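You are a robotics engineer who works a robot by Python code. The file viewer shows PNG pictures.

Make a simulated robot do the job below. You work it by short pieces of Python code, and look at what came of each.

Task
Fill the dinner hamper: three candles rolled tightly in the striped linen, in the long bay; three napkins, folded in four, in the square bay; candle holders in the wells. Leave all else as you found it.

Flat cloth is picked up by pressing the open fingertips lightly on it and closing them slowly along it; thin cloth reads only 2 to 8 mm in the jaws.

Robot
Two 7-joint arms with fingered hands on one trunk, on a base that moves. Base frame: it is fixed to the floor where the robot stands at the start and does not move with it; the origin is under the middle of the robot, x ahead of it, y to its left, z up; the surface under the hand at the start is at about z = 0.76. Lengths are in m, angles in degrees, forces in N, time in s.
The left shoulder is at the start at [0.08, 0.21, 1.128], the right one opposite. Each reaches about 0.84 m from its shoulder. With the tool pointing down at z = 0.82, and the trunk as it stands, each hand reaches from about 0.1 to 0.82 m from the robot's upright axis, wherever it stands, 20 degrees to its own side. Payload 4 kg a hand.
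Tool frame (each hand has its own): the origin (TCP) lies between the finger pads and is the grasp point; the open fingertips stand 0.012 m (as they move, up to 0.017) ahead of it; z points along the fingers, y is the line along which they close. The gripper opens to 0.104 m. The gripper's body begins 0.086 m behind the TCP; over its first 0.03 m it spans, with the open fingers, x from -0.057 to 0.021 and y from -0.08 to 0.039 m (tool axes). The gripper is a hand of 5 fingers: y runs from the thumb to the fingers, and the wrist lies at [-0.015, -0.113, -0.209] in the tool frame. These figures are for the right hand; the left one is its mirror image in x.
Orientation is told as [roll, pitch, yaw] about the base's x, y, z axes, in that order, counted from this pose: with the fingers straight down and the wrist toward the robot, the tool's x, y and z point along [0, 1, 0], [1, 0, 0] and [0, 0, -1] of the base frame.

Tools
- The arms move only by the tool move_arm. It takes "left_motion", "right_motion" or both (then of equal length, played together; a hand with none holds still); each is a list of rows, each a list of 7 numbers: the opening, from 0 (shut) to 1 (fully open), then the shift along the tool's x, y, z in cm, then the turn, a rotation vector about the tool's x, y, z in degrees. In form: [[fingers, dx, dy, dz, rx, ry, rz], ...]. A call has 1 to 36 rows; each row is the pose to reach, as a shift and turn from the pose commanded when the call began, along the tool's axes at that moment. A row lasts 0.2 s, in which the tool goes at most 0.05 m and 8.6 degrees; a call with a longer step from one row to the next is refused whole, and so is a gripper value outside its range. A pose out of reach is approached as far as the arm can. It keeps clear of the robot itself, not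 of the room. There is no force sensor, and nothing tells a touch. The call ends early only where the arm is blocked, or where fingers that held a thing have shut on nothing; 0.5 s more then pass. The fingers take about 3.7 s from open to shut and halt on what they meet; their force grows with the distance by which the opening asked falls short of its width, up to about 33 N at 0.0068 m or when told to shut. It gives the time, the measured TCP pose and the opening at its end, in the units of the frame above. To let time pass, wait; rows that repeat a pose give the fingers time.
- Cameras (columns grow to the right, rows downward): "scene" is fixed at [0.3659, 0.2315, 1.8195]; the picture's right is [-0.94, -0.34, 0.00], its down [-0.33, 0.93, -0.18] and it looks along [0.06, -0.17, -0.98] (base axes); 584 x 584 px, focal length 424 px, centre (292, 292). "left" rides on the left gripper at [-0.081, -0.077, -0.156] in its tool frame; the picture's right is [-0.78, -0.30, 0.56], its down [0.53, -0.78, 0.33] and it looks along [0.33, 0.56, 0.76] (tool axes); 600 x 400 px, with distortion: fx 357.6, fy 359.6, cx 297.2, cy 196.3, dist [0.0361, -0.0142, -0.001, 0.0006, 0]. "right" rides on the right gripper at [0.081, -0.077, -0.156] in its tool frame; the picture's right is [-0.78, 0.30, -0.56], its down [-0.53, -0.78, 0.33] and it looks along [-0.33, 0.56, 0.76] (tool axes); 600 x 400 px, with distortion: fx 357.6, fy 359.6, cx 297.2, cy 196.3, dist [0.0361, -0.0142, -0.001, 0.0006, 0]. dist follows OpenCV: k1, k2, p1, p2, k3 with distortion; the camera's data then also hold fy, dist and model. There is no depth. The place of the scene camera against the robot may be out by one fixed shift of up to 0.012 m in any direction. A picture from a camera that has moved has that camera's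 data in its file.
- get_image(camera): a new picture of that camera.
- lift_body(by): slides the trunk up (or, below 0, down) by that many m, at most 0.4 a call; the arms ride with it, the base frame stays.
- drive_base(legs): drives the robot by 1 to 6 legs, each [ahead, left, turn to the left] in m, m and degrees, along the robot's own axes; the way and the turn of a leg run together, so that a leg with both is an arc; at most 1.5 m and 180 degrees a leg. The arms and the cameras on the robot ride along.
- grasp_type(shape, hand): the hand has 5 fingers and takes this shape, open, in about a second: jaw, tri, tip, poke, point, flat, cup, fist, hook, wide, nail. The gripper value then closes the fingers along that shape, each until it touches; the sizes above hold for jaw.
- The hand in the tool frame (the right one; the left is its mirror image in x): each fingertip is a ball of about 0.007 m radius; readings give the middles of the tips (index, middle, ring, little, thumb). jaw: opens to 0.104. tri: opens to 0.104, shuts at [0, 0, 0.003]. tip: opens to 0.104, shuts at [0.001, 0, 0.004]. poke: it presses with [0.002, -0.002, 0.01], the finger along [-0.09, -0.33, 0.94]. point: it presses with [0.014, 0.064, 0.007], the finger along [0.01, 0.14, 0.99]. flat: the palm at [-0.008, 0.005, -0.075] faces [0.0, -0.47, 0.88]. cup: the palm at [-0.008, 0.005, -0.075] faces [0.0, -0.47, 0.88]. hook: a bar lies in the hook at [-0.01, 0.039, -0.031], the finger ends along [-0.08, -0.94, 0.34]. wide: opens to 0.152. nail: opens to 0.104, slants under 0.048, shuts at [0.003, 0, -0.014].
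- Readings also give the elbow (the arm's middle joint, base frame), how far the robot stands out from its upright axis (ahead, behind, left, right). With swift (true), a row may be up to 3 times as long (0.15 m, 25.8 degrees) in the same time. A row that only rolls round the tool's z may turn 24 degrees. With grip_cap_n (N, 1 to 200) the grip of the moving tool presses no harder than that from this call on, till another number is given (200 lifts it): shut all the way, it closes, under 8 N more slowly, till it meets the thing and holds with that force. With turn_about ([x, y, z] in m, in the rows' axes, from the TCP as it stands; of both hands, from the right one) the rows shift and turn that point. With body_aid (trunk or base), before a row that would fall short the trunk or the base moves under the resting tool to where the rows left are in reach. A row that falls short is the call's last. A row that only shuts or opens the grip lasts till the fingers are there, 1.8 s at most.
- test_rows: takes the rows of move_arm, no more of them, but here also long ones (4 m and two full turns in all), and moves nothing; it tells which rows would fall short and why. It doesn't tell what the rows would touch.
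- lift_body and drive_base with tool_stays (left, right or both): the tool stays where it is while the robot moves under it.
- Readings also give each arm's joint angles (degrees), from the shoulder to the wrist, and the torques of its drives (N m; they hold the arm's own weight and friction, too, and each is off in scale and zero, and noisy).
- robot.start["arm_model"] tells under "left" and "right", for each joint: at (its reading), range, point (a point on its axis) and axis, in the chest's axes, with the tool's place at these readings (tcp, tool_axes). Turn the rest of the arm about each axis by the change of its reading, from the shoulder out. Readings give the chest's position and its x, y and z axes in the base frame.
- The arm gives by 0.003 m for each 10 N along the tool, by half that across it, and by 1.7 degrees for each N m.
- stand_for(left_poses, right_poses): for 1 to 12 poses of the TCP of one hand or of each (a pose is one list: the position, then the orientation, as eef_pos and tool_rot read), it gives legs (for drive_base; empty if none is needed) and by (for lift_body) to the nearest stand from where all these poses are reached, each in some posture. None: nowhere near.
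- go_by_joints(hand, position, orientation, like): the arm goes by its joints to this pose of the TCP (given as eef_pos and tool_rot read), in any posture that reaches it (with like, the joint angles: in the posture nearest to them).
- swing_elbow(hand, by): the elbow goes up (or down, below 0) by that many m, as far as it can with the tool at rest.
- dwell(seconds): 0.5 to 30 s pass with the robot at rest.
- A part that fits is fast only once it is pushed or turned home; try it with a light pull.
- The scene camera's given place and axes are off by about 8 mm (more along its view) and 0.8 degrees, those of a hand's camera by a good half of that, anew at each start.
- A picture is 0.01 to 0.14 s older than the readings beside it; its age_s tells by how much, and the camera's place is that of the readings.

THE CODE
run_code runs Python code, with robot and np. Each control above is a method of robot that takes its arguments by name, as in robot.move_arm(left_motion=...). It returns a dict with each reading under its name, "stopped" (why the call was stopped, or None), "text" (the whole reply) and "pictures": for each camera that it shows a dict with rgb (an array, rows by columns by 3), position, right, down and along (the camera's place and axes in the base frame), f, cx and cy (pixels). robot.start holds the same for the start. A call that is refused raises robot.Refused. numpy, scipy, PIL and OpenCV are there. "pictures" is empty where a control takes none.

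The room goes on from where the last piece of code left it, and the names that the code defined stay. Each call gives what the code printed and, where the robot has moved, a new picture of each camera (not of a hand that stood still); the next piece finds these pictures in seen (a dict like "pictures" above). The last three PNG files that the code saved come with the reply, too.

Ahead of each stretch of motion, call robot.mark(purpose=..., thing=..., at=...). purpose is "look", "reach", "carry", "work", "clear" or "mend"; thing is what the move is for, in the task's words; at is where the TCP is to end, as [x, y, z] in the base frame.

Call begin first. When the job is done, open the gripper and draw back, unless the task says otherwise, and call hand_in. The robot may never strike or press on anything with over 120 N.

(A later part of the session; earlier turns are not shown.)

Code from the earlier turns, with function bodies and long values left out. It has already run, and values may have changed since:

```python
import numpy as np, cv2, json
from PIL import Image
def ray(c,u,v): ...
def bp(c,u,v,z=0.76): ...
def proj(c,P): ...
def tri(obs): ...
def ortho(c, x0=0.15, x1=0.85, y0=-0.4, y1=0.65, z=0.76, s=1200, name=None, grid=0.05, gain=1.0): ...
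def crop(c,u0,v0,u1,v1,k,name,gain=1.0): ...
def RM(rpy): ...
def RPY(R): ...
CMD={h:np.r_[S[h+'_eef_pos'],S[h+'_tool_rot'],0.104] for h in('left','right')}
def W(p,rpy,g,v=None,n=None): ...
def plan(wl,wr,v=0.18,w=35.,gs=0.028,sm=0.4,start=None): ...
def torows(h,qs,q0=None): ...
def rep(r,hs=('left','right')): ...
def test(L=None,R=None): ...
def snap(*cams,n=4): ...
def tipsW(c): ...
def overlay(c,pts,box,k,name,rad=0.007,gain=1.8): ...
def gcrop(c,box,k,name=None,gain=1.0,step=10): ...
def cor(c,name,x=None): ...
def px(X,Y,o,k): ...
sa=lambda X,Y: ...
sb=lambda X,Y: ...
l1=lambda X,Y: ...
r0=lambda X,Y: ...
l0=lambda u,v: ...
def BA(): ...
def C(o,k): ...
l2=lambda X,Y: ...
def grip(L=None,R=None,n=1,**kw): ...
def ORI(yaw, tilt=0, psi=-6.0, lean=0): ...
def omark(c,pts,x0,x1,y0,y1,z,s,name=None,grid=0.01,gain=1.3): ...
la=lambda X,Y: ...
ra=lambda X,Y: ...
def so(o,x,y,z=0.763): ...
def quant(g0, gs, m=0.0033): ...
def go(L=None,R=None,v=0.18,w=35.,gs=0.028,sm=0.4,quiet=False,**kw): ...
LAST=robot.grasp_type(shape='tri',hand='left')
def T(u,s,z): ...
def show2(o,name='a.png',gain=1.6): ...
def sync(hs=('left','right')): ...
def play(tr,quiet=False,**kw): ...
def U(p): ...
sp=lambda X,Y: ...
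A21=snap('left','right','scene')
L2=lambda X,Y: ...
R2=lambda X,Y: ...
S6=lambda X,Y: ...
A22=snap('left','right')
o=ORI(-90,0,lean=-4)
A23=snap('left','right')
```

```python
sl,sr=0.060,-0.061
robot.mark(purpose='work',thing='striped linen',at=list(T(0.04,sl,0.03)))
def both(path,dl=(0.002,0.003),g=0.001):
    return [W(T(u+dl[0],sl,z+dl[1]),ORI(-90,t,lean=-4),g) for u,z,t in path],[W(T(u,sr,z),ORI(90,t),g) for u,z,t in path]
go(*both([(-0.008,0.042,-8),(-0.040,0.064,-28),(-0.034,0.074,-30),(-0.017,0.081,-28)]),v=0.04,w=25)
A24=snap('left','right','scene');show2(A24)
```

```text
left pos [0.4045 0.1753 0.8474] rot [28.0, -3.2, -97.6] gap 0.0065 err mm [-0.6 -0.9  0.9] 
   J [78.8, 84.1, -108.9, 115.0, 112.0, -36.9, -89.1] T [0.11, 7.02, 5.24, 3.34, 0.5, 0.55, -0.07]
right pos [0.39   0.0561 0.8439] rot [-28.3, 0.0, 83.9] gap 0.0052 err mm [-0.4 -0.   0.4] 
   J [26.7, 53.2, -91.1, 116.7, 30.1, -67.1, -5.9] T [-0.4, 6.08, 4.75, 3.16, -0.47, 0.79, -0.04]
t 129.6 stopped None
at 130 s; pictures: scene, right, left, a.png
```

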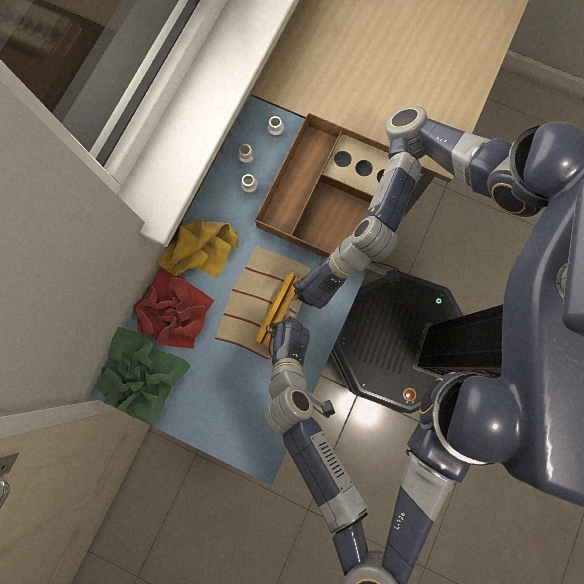

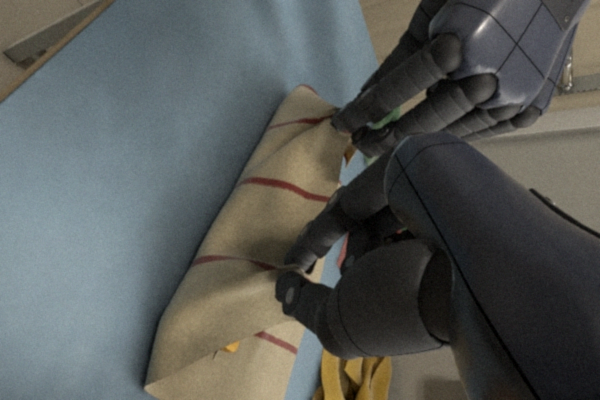

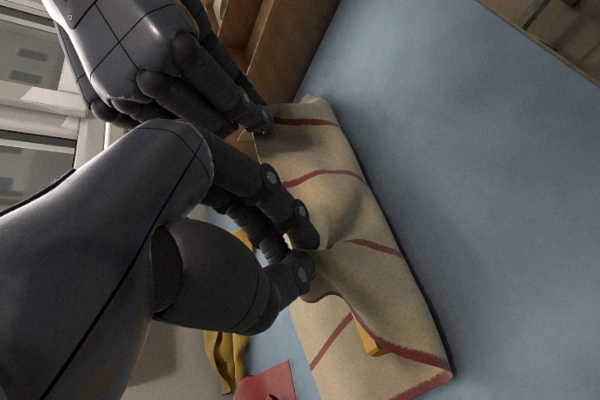

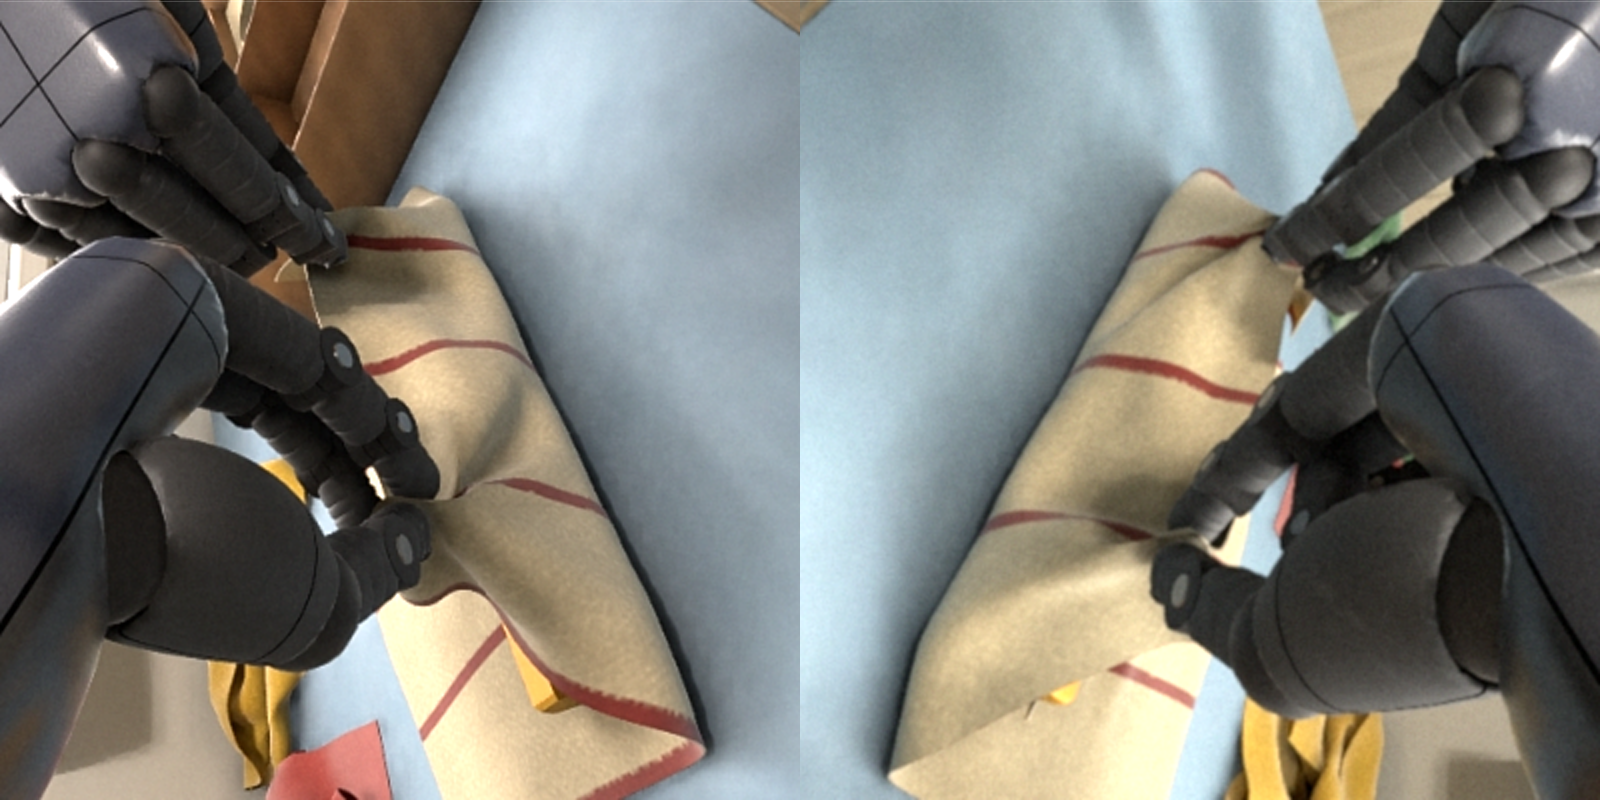

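```python
cl,cr,cs=C(A24,'left'),C(A24,'right'),C(A24,'scene')
Image.fromarray(np.vstack([ortho(C(o,'scene'),0.36,0.60,-0.06,0.28,z=0.775,s=3500,grid=0.02,gain=1.3) for o in(A21,A24)])).save('b.png')
print(U(bp(cl,*px(548,705,(100,0),2),0.773)),U(bp(cl,*px(706,748,(100,0),2),0.77)),U(bp(cr,*px(889-800,773,(100,0),2),0.77)))
```

```text
[0.0401 0.095  0.0105] [-0.0091  0.1246  0.0075] [-0.0104 -0.1288  0.0075]
at 130 s; pictures: b.png
```

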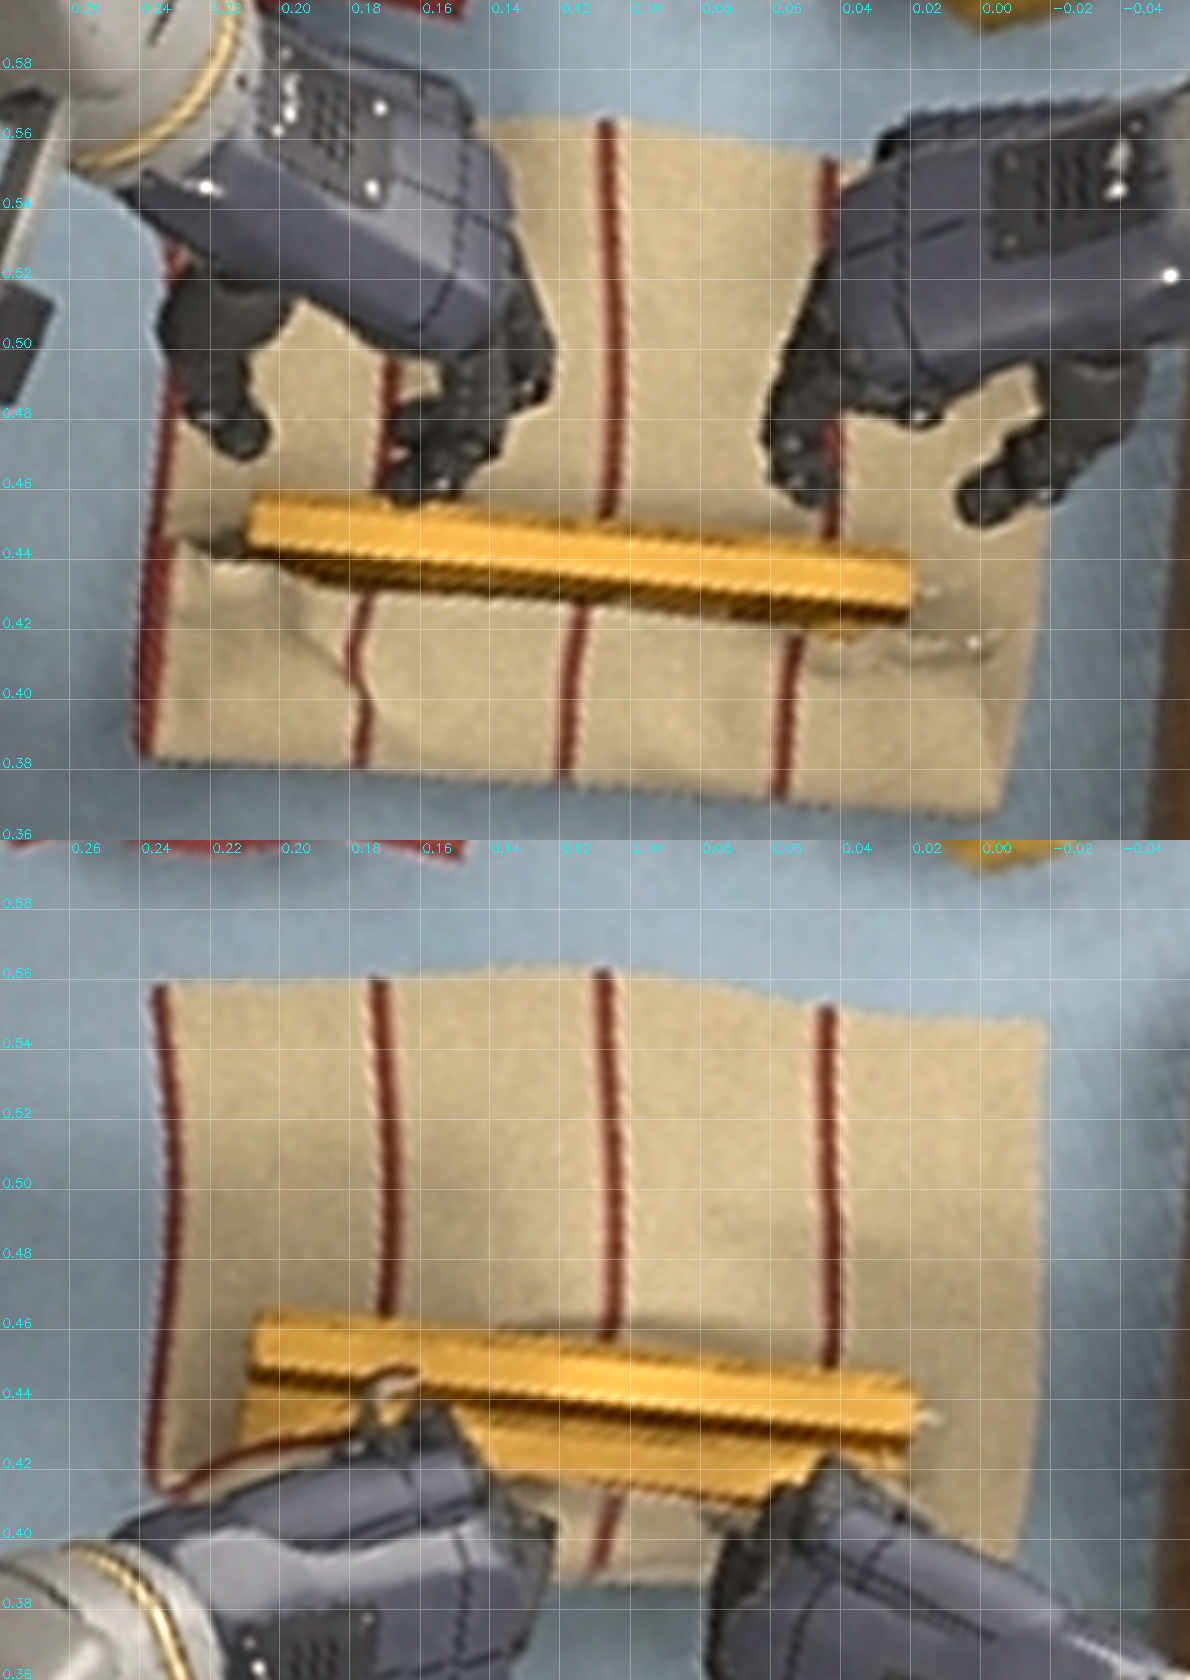

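```python
A24b=snap('scene',n=12)
gcrop(A24b['scene'],(240,262,320,362),12,'a.png',1.4,500);
Image.fromarray(np.hstack([gcrop(cl,(330,280,470,400),6,None,2.2,500),gcrop(cr,(130,280,270,400),6,None,2.2,500)])).save('b.png')
```

```text
at 130 s; pictures: a.png, b.png
```

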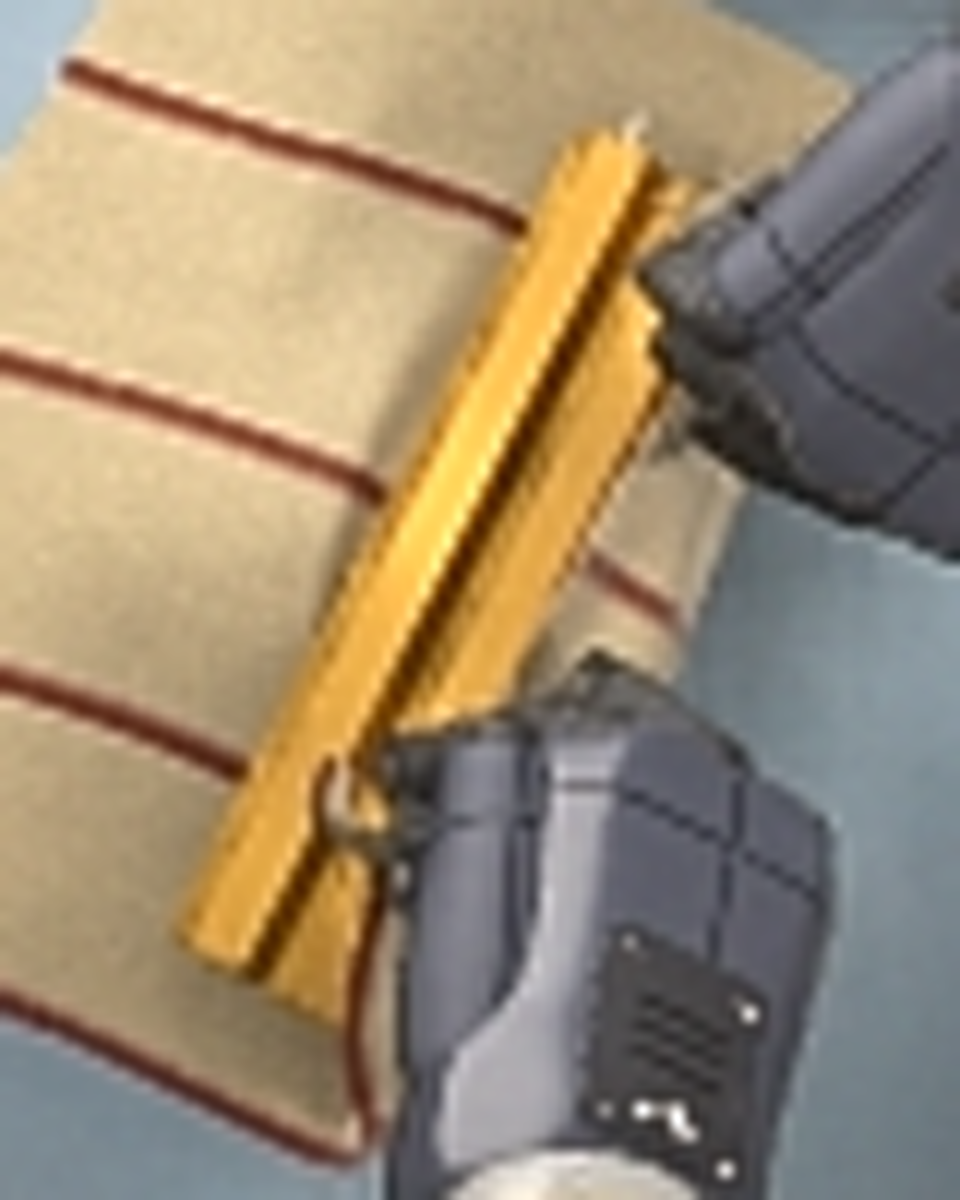

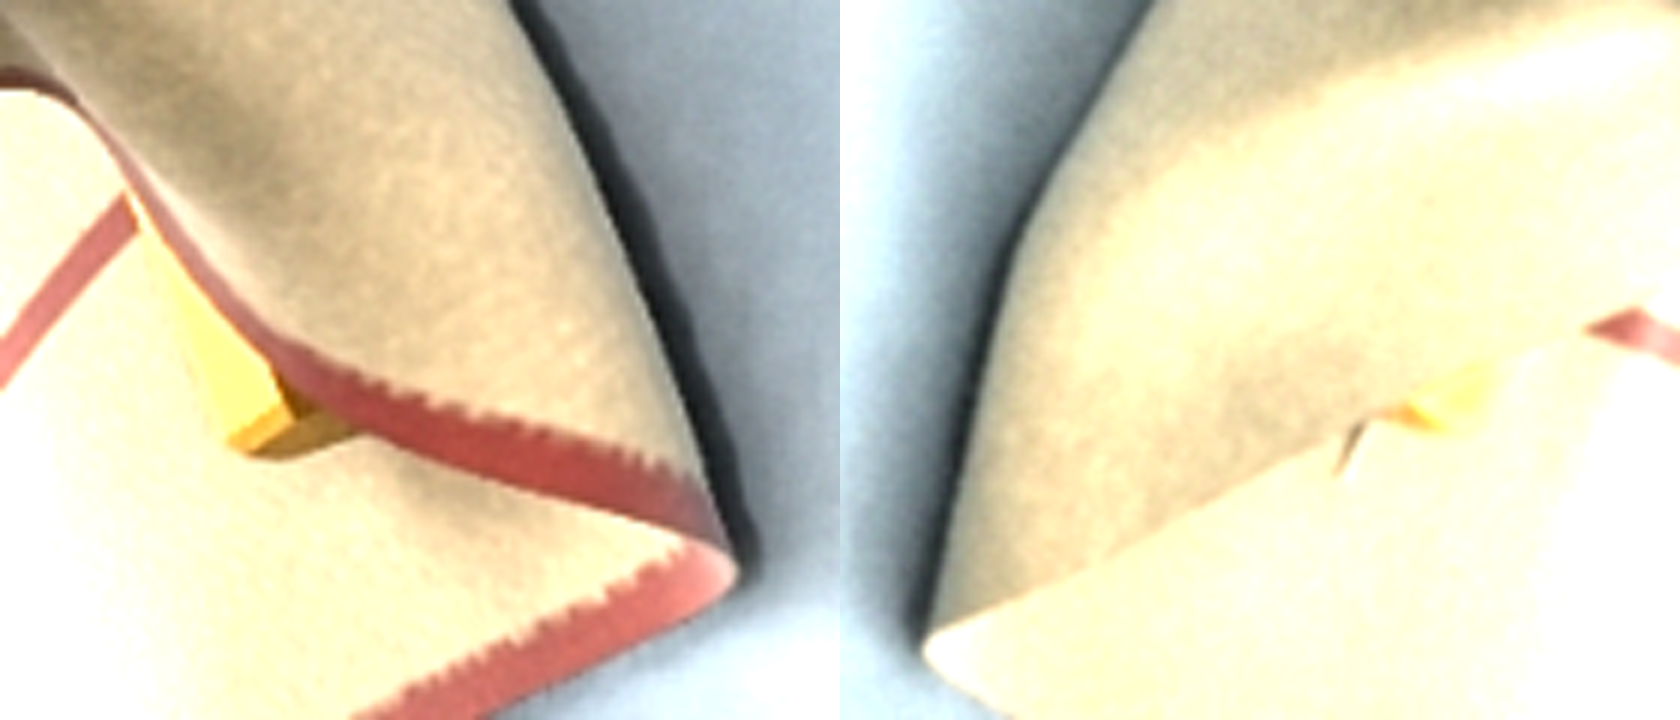

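```python
go(*both([(-0.008,0.090,-20),(0.013,0.092,0)]),v=0.03,w=20)
A25=snap('left','right','scene');show2(A25)
Image.fromarray(np.vstack([ortho(C(o,'scene'),0.36,0.60,-0.06,0.28,z=0.775,s=3500,grid=0.02,gain=1.3) for o in(A25,)])).save('b.png')
```

```text
left pos [0.4346 0.1726 0.8583] rot [-0.1, -4.0, -96.0] gap 0.0065 err mm [-0.3 -0.5  0.8] 
   J [57.2, 89.9, -103.5, 90.1, 131.1, -62.2, -78.3] T [0.05, 9.78, 5.95, 2.41, 0.72, 0.29, -0.1]
right pos [0.4194 0.0538 0.8548] rot [-0.1, 0.1, 84.2] gap 0.0052 err mm [-0.9  0.8  0.3] 
   J [22.5, 60.6, -74.9, 95.0, 73.2, -70.7, -20.3] T [-0.23, 8.26, 5.53, 2.48, 0.19, 0.62, -0.05]
t 132.1 stopped None
at 132 s; pictures: scene, right, left, a.png, b.png
```

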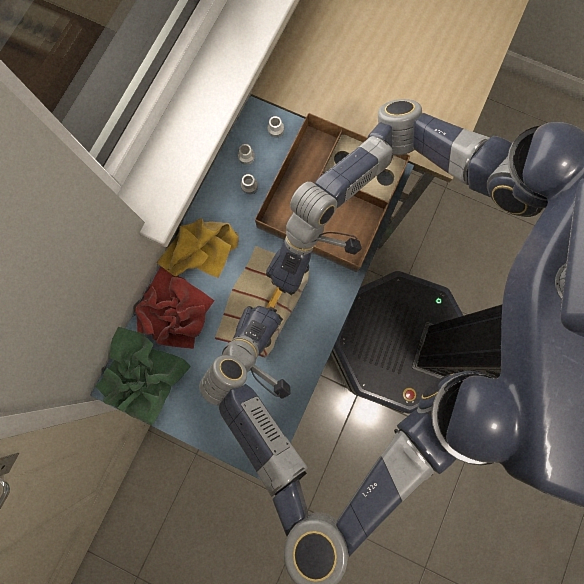

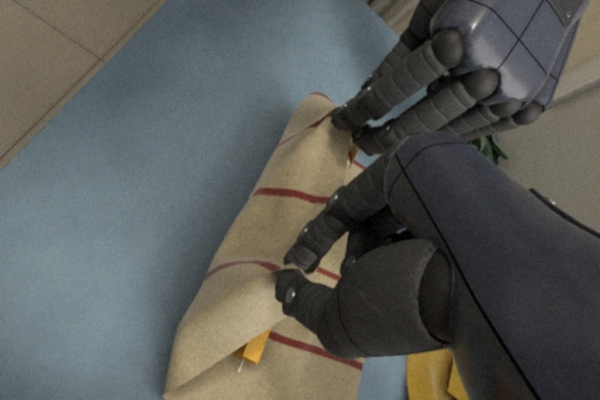

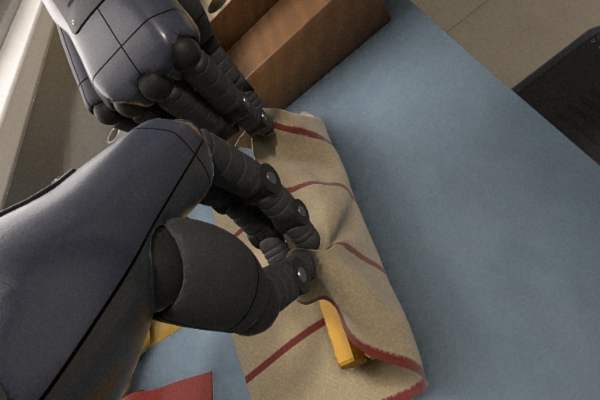

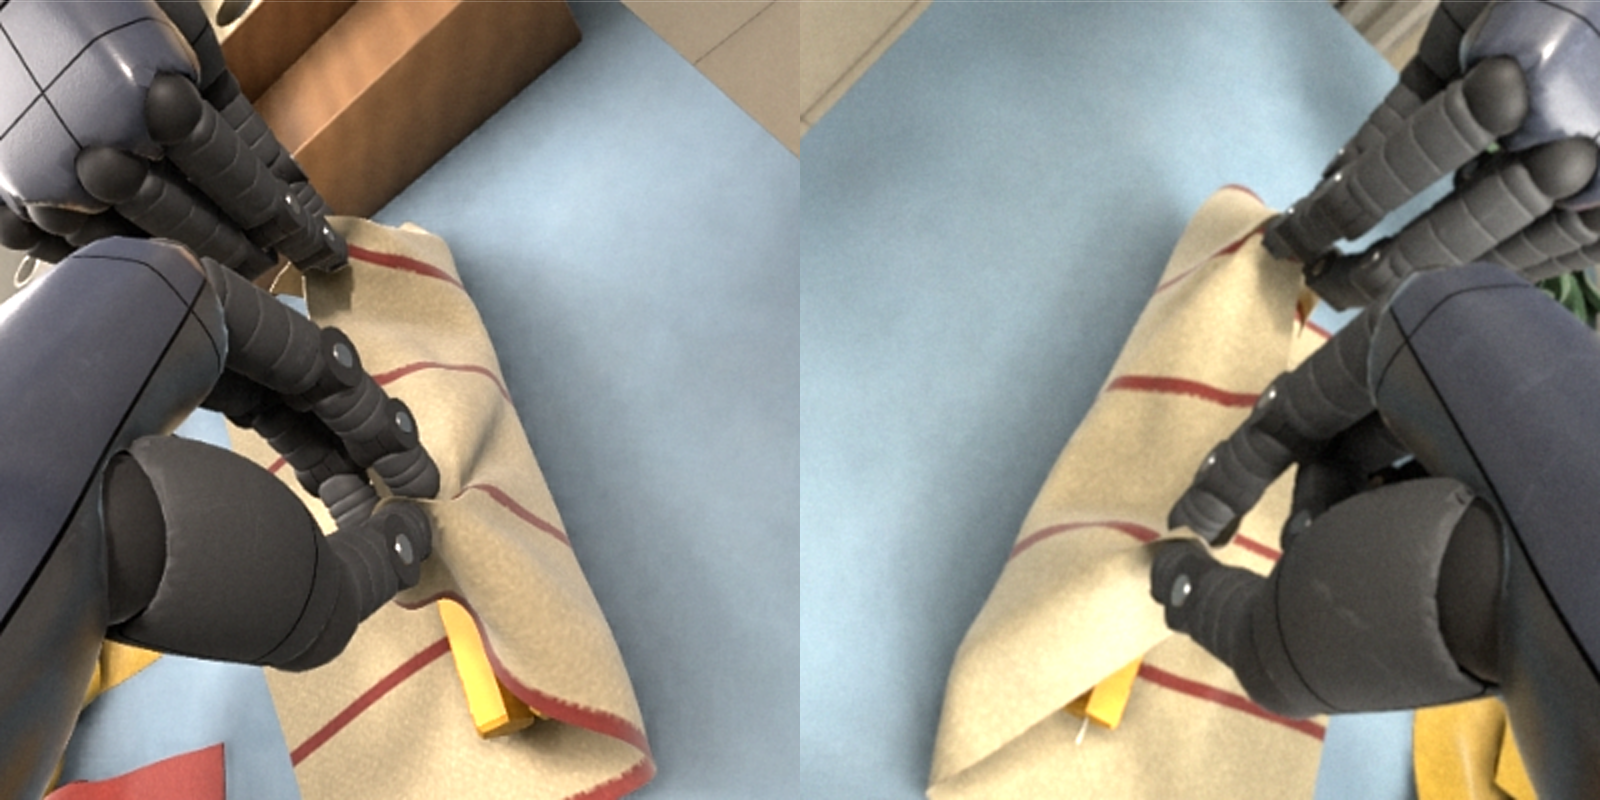

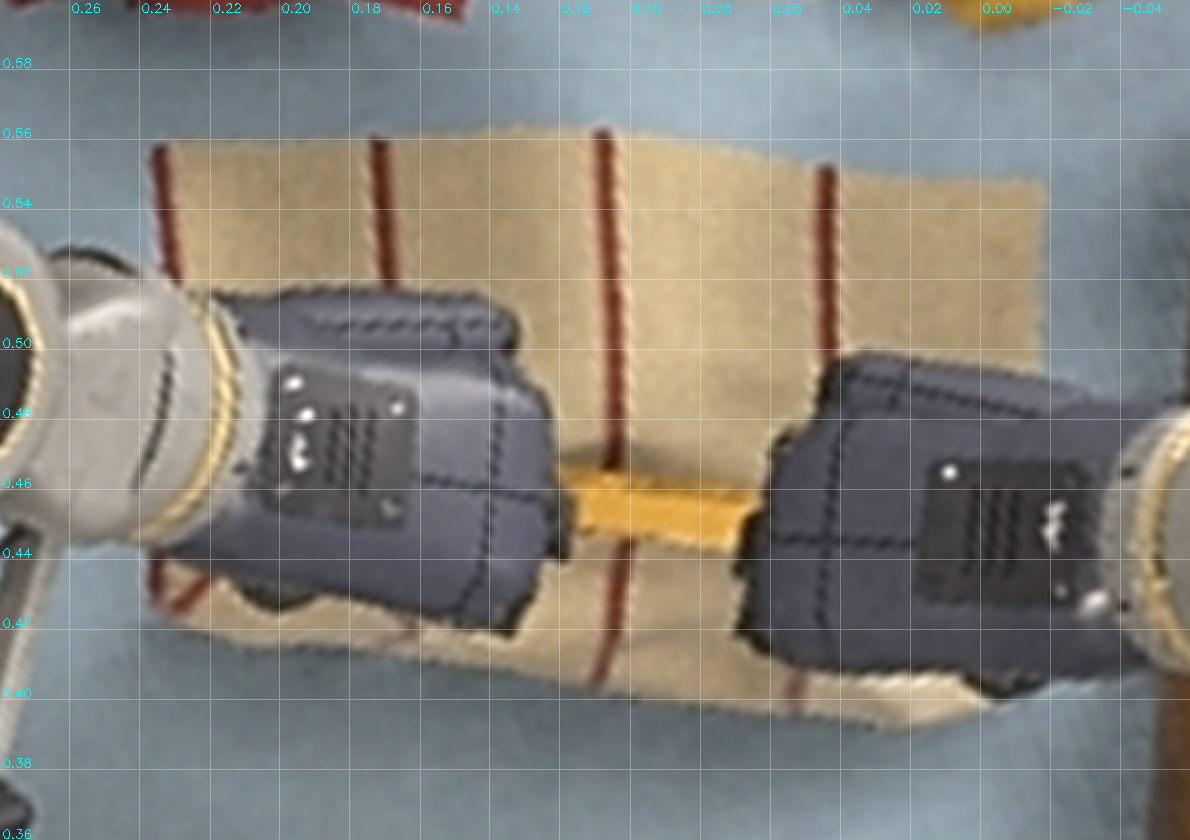

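```python
go(*both([(0.033,0.093,8),(0.055,0.081,18)]),v=0.025,w=20)
A26=snap('left','right','scene');show2(A26)
Image.fromarray(np.vstack([ortho(C(o,'scene'),0.36,0.60,-0.06,0.28,z=0.775,s=3500,grid=0.02,gain=1.3) for o in(A26,)])).save('b.png')
```

```text
left pos [0.4761 0.1682 0.8478] rot [-17.9, -3.6, -94.7] gap 0.0065 err mm [-0.6 -0.5  1.3] 
   J [39.1, 86.5, -104.7, 61.3, 138.3, -81.6, -76.3] T [0.04, 12.21, 5.4, 1.88, 0.89, -0.11, -0.03]
right pos [0.4617 0.0485 0.8444] rot [17.9, -0.1, 84.1] gap 0.0052 err mm [-0.3 -0.1  0.9] 
   J [14.7, 62.5, -66.6, 68.6, 90.9, -78.8, -33.5] T [-0.32, 9.76, 5.33, 2.75, 0.54, 0.37, -0.09]
t 134.9 stopped None
at 135 s; pictures: scene, right, left, a.png, b.png
```

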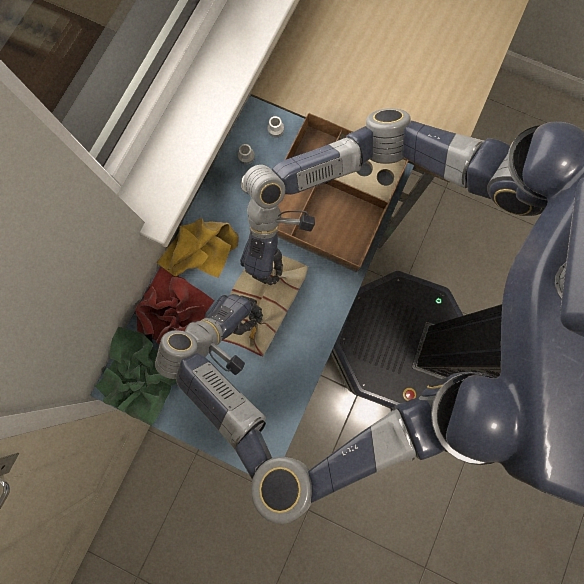

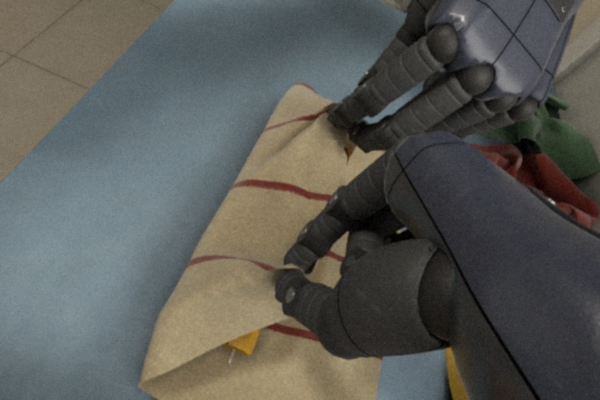

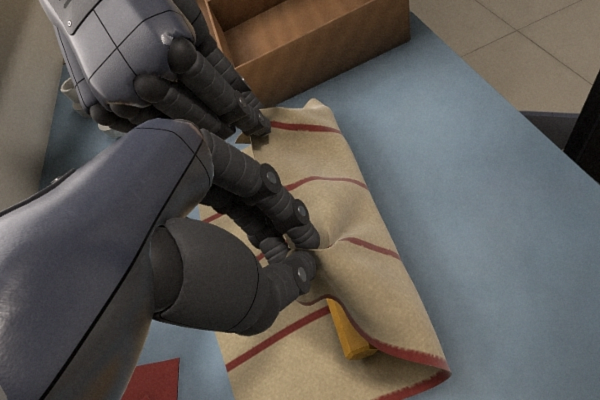

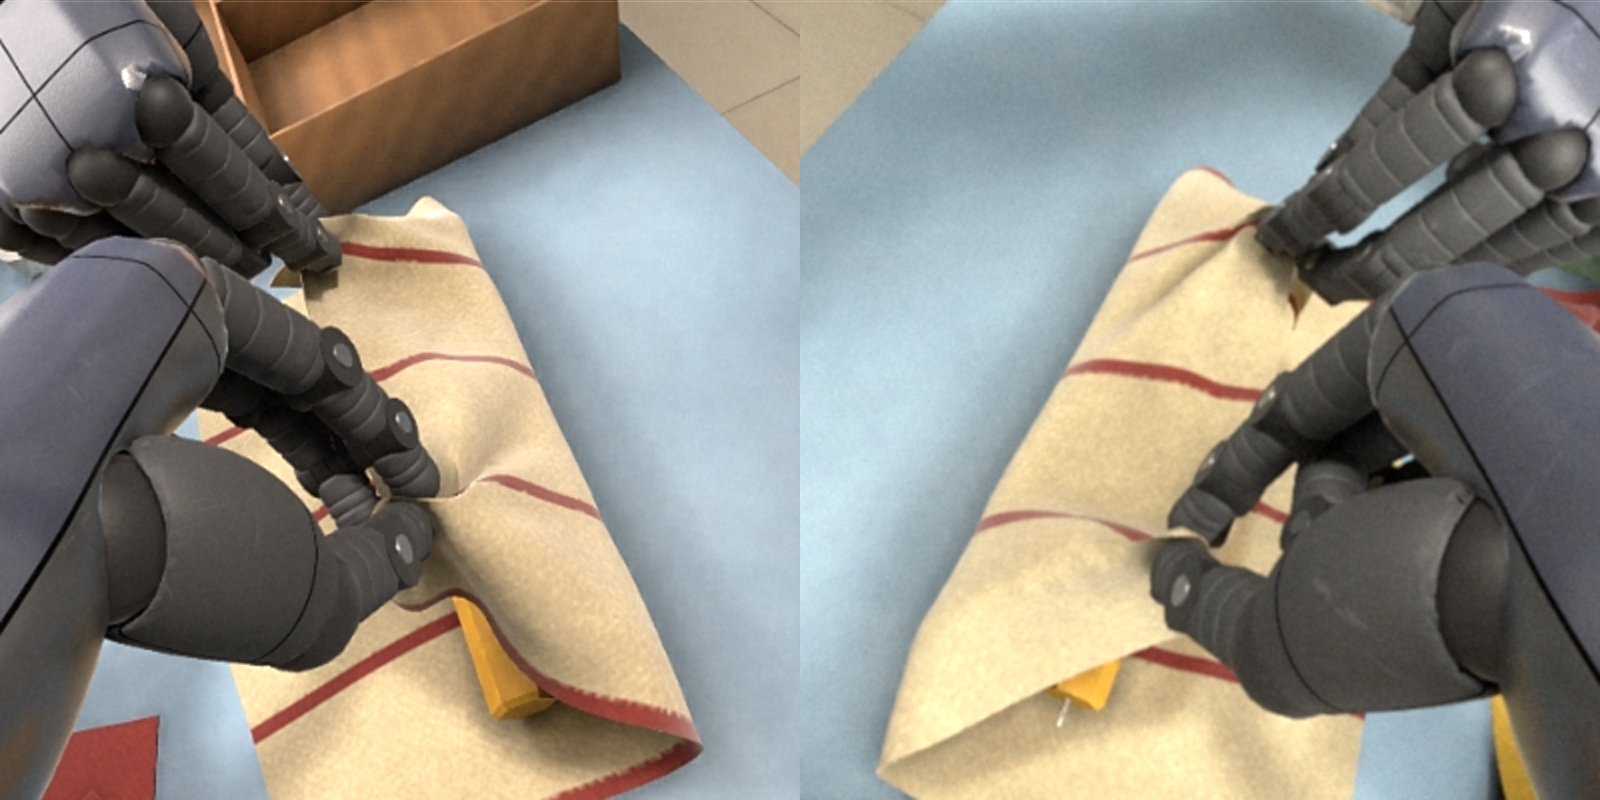

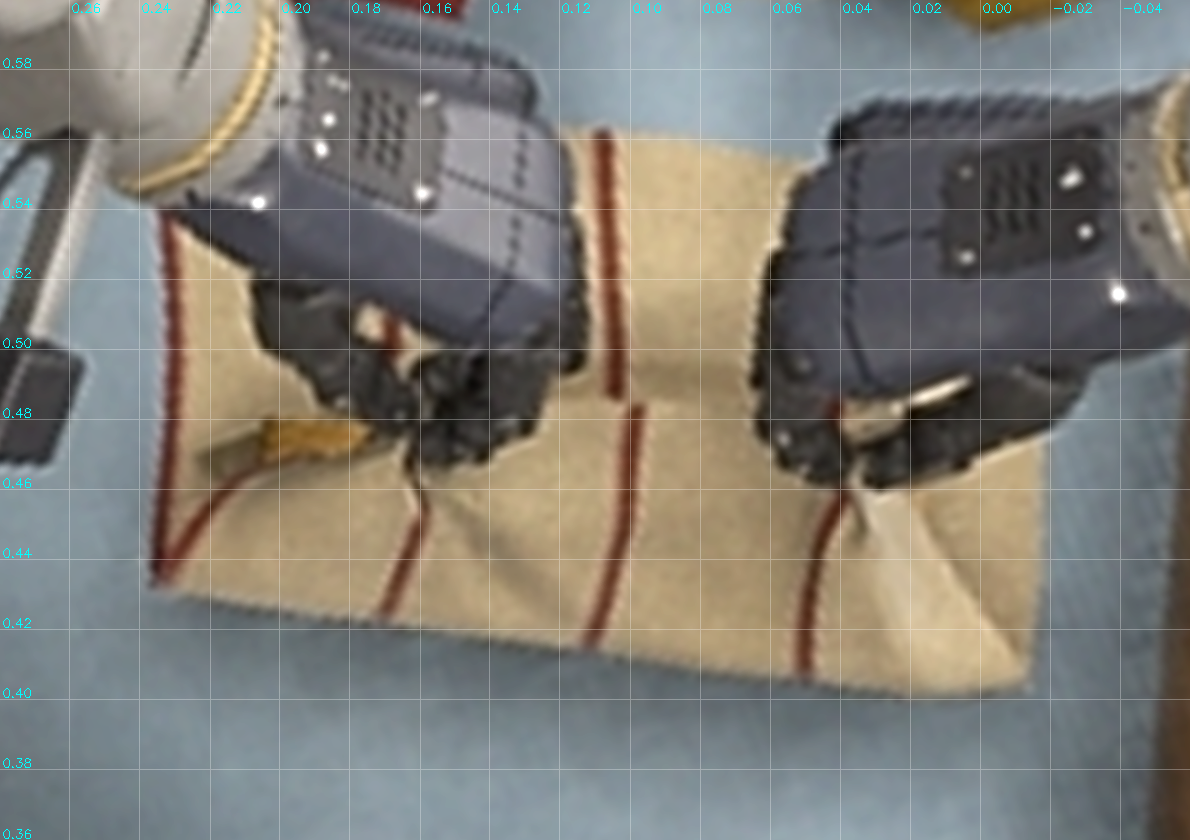

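```python
Lw,Rw=both([(0.028,0.088,8),(-0.005,0.080,-5),(-0.040,0.070,-18),(-0.068,0.052,-30),(-0.084,0.030,-38),(-0.088,0.016,-40)])
test(Lw,Rw)
robot.mark(purpose='mend',thing='striped linen',at=list(T(-0.086,sl,0.019)))
go(Lw,Rw,v=0.06,w=25)
A27=snap('left','right','scene');show2(A27)
ortho(C(A27,'scene'),0.28,0.60,-0.06,0.28,z=0.775,s=3500,grid=0.02,gain=1.3,name='b.png');
```

```text
every row is in reach
left fingertips at the last pose, as now bent (base frame): [[0.328, 0.176, 0.775], [0.341, 0.175, 0.787], [0.312, 0.194, 0.849], [0.319, 0.194, 0.86], [0.334, 0.187, 0.781]]
right fingertips at the last pose, as now bent (base frame): [[0.321, 0.071, 0.776], [0.289, 0.064, 0.827], [0.297, 0.061, 0.843], [0.302, 0.058, 0.855], [0.32, 0.056, 0.777]]
left pos [0.3336 0.1831 0.7828] rot [39.9, -2.9, -98.4] gap 0.0065 err mm [-0.8 -0.6  1.3] 
   J [102.5, 72.7, -131.4, 121.5, 104.7, -25.8, -118.6] T [-1.05, 5.48, 3.35, 6.4, 0.54, 0.41, 0.0]
right pos [0.3197 0.0636 0.7787] rot [-39.8, 0.0, 83.9] gap 0.0052 err mm [-0.1  0.1  0.2] 
   J [30.6, 40.6, -119.5, 119.2, -10.7, -67.5, 9.3] T [-0.96, 3.52, 3.57, 4.76, -0.69, 0.38, -0.06]
t 138.6 stopped None
at 139 s; pictures: scene, right, left, a.png, b.png
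```

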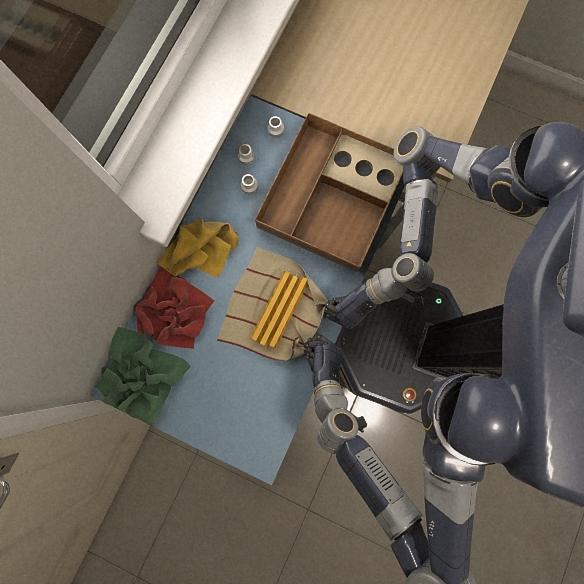

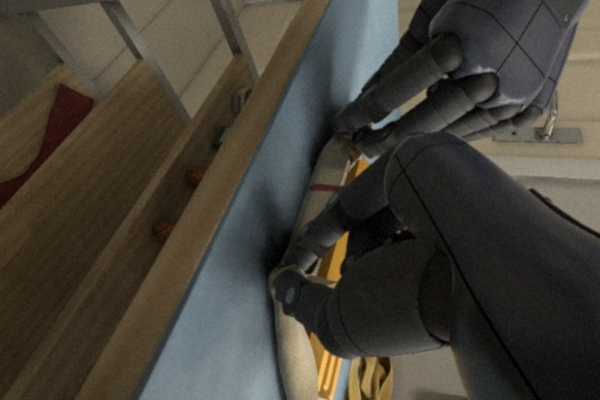

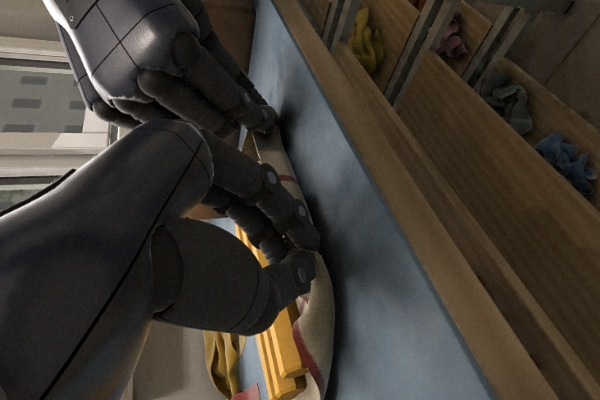

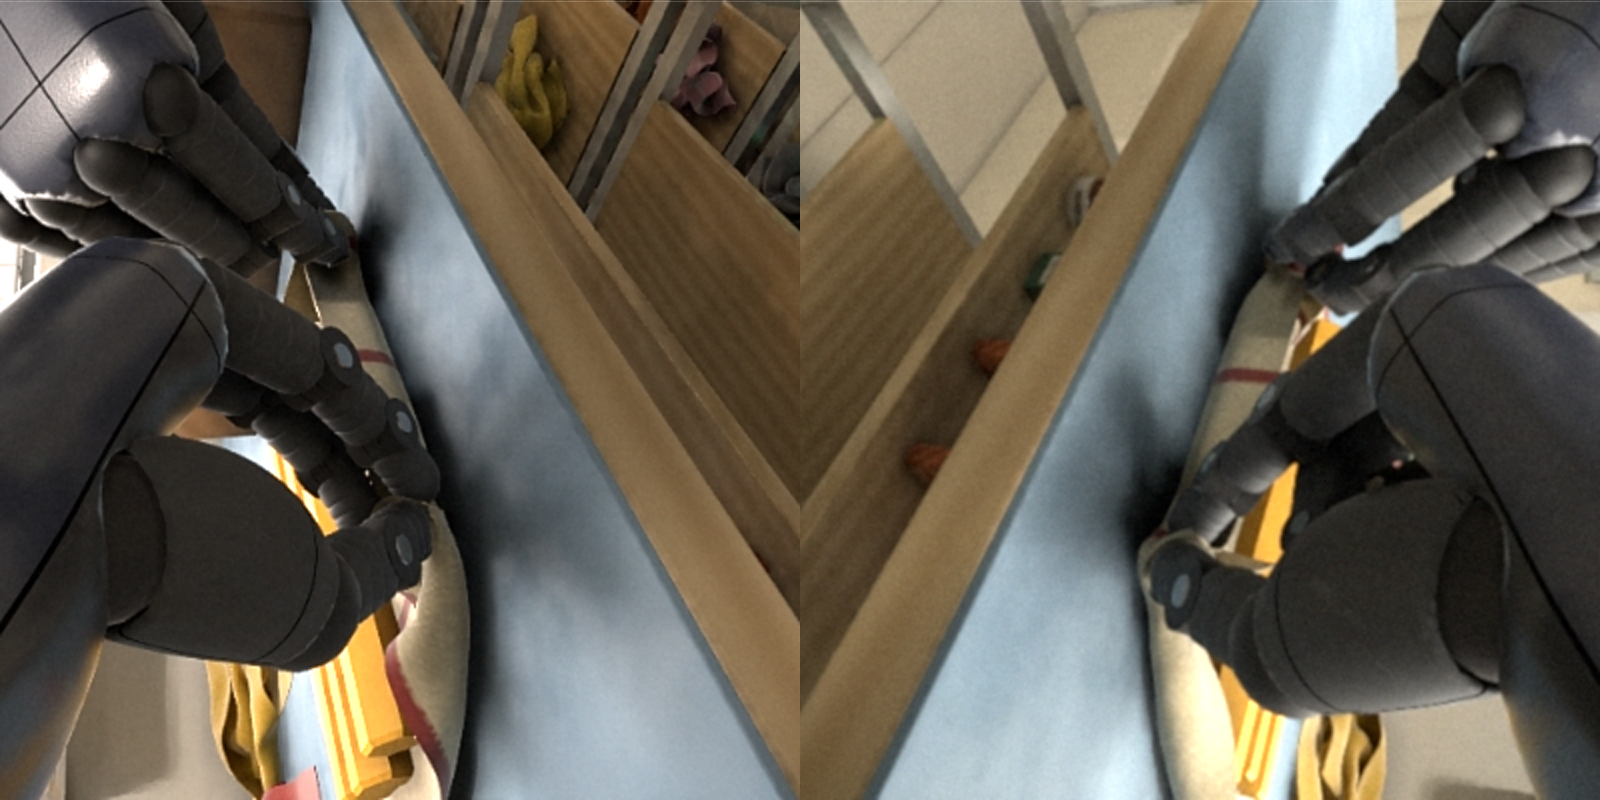

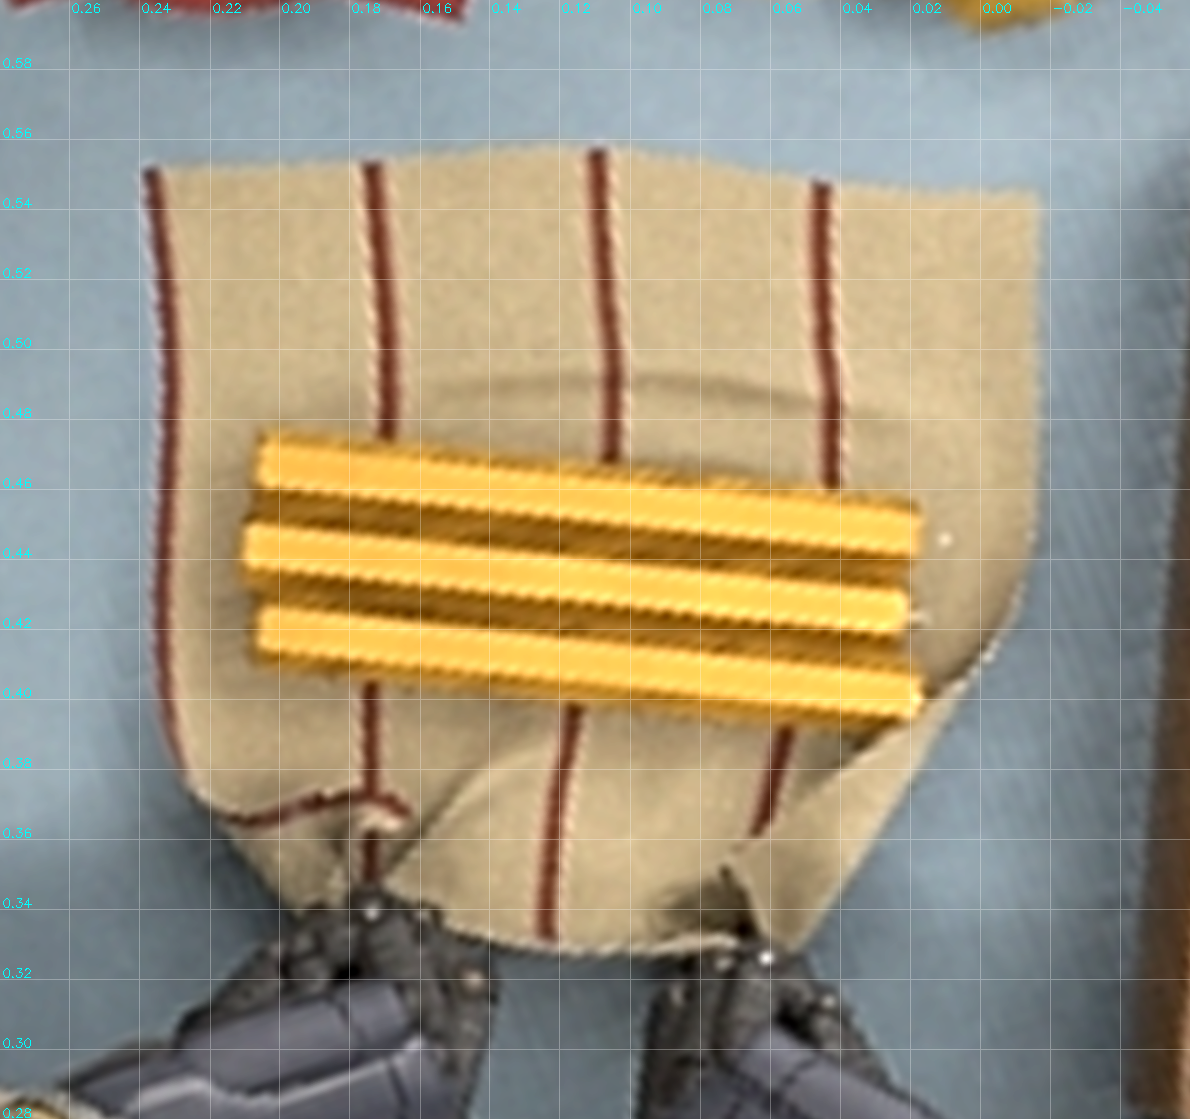

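```python
robot.mark(purpose='clear',thing='striped linen',at=list(T(-0.10,sl+0.01,0.05)))
go([W(T(-0.089,sl+0.008,0.019),ORI(-90,-40,lean=-4),0.024,n=4),W(T(-0.100,sl+0.016,0.025),ORI(-90,-38,lean=-4),0.028),W(T(-0.095,sl+0.016,0.06),ORI(-80,-25),0.036)],
   [W(T(-0.091,sr-0.008,0.016),ORI(90,-40),0.024,n=4),W(T(-0.102,sr-0.016,0.022),ORI(90,-38),0.028),W(T(-0.11,sr-0.045,0.06),ORI(90,-25),0.028)],v=0.08,w=25,sm=0.2,grip_cap_n=200)
A28=snap('left','right','scene');show2(A28)
ortho(C(A28,'scene'),0.28,0.60,-0.06,0.28,z=0.775,s=3500,grid=0.02,gain=1.3,name='b.png');
```

```text
left pos [0.3268 0.2    0.8245] rot [24.8, -4.0, -86.6] gap 0.0346 err mm [-0.4 -0.5  2. ] 
   J [91.3, 93.3, -126.0, 127.6, 112.3, -19.5, -89.5] T [-0.29, 5.6, 3.45, 4.01, 0.26, 0.53, -0.1]
right pos [0.2917 0.0215 0.823 ] rot [-25.2, -0.2, 84.2] gap 0.0265 err mm [-1.5  0.4  0.5] 
   J [39.4, 49.3, -112.4, 132.1, 16.9, -69.5, 5.2] T [-1.27, 4.07, 3.39, 3.19, -0.66, 0.6, 0.0]
t 141.2 stopped None
at 142 s; pictures: scene, right, left, a.png, b.png
```

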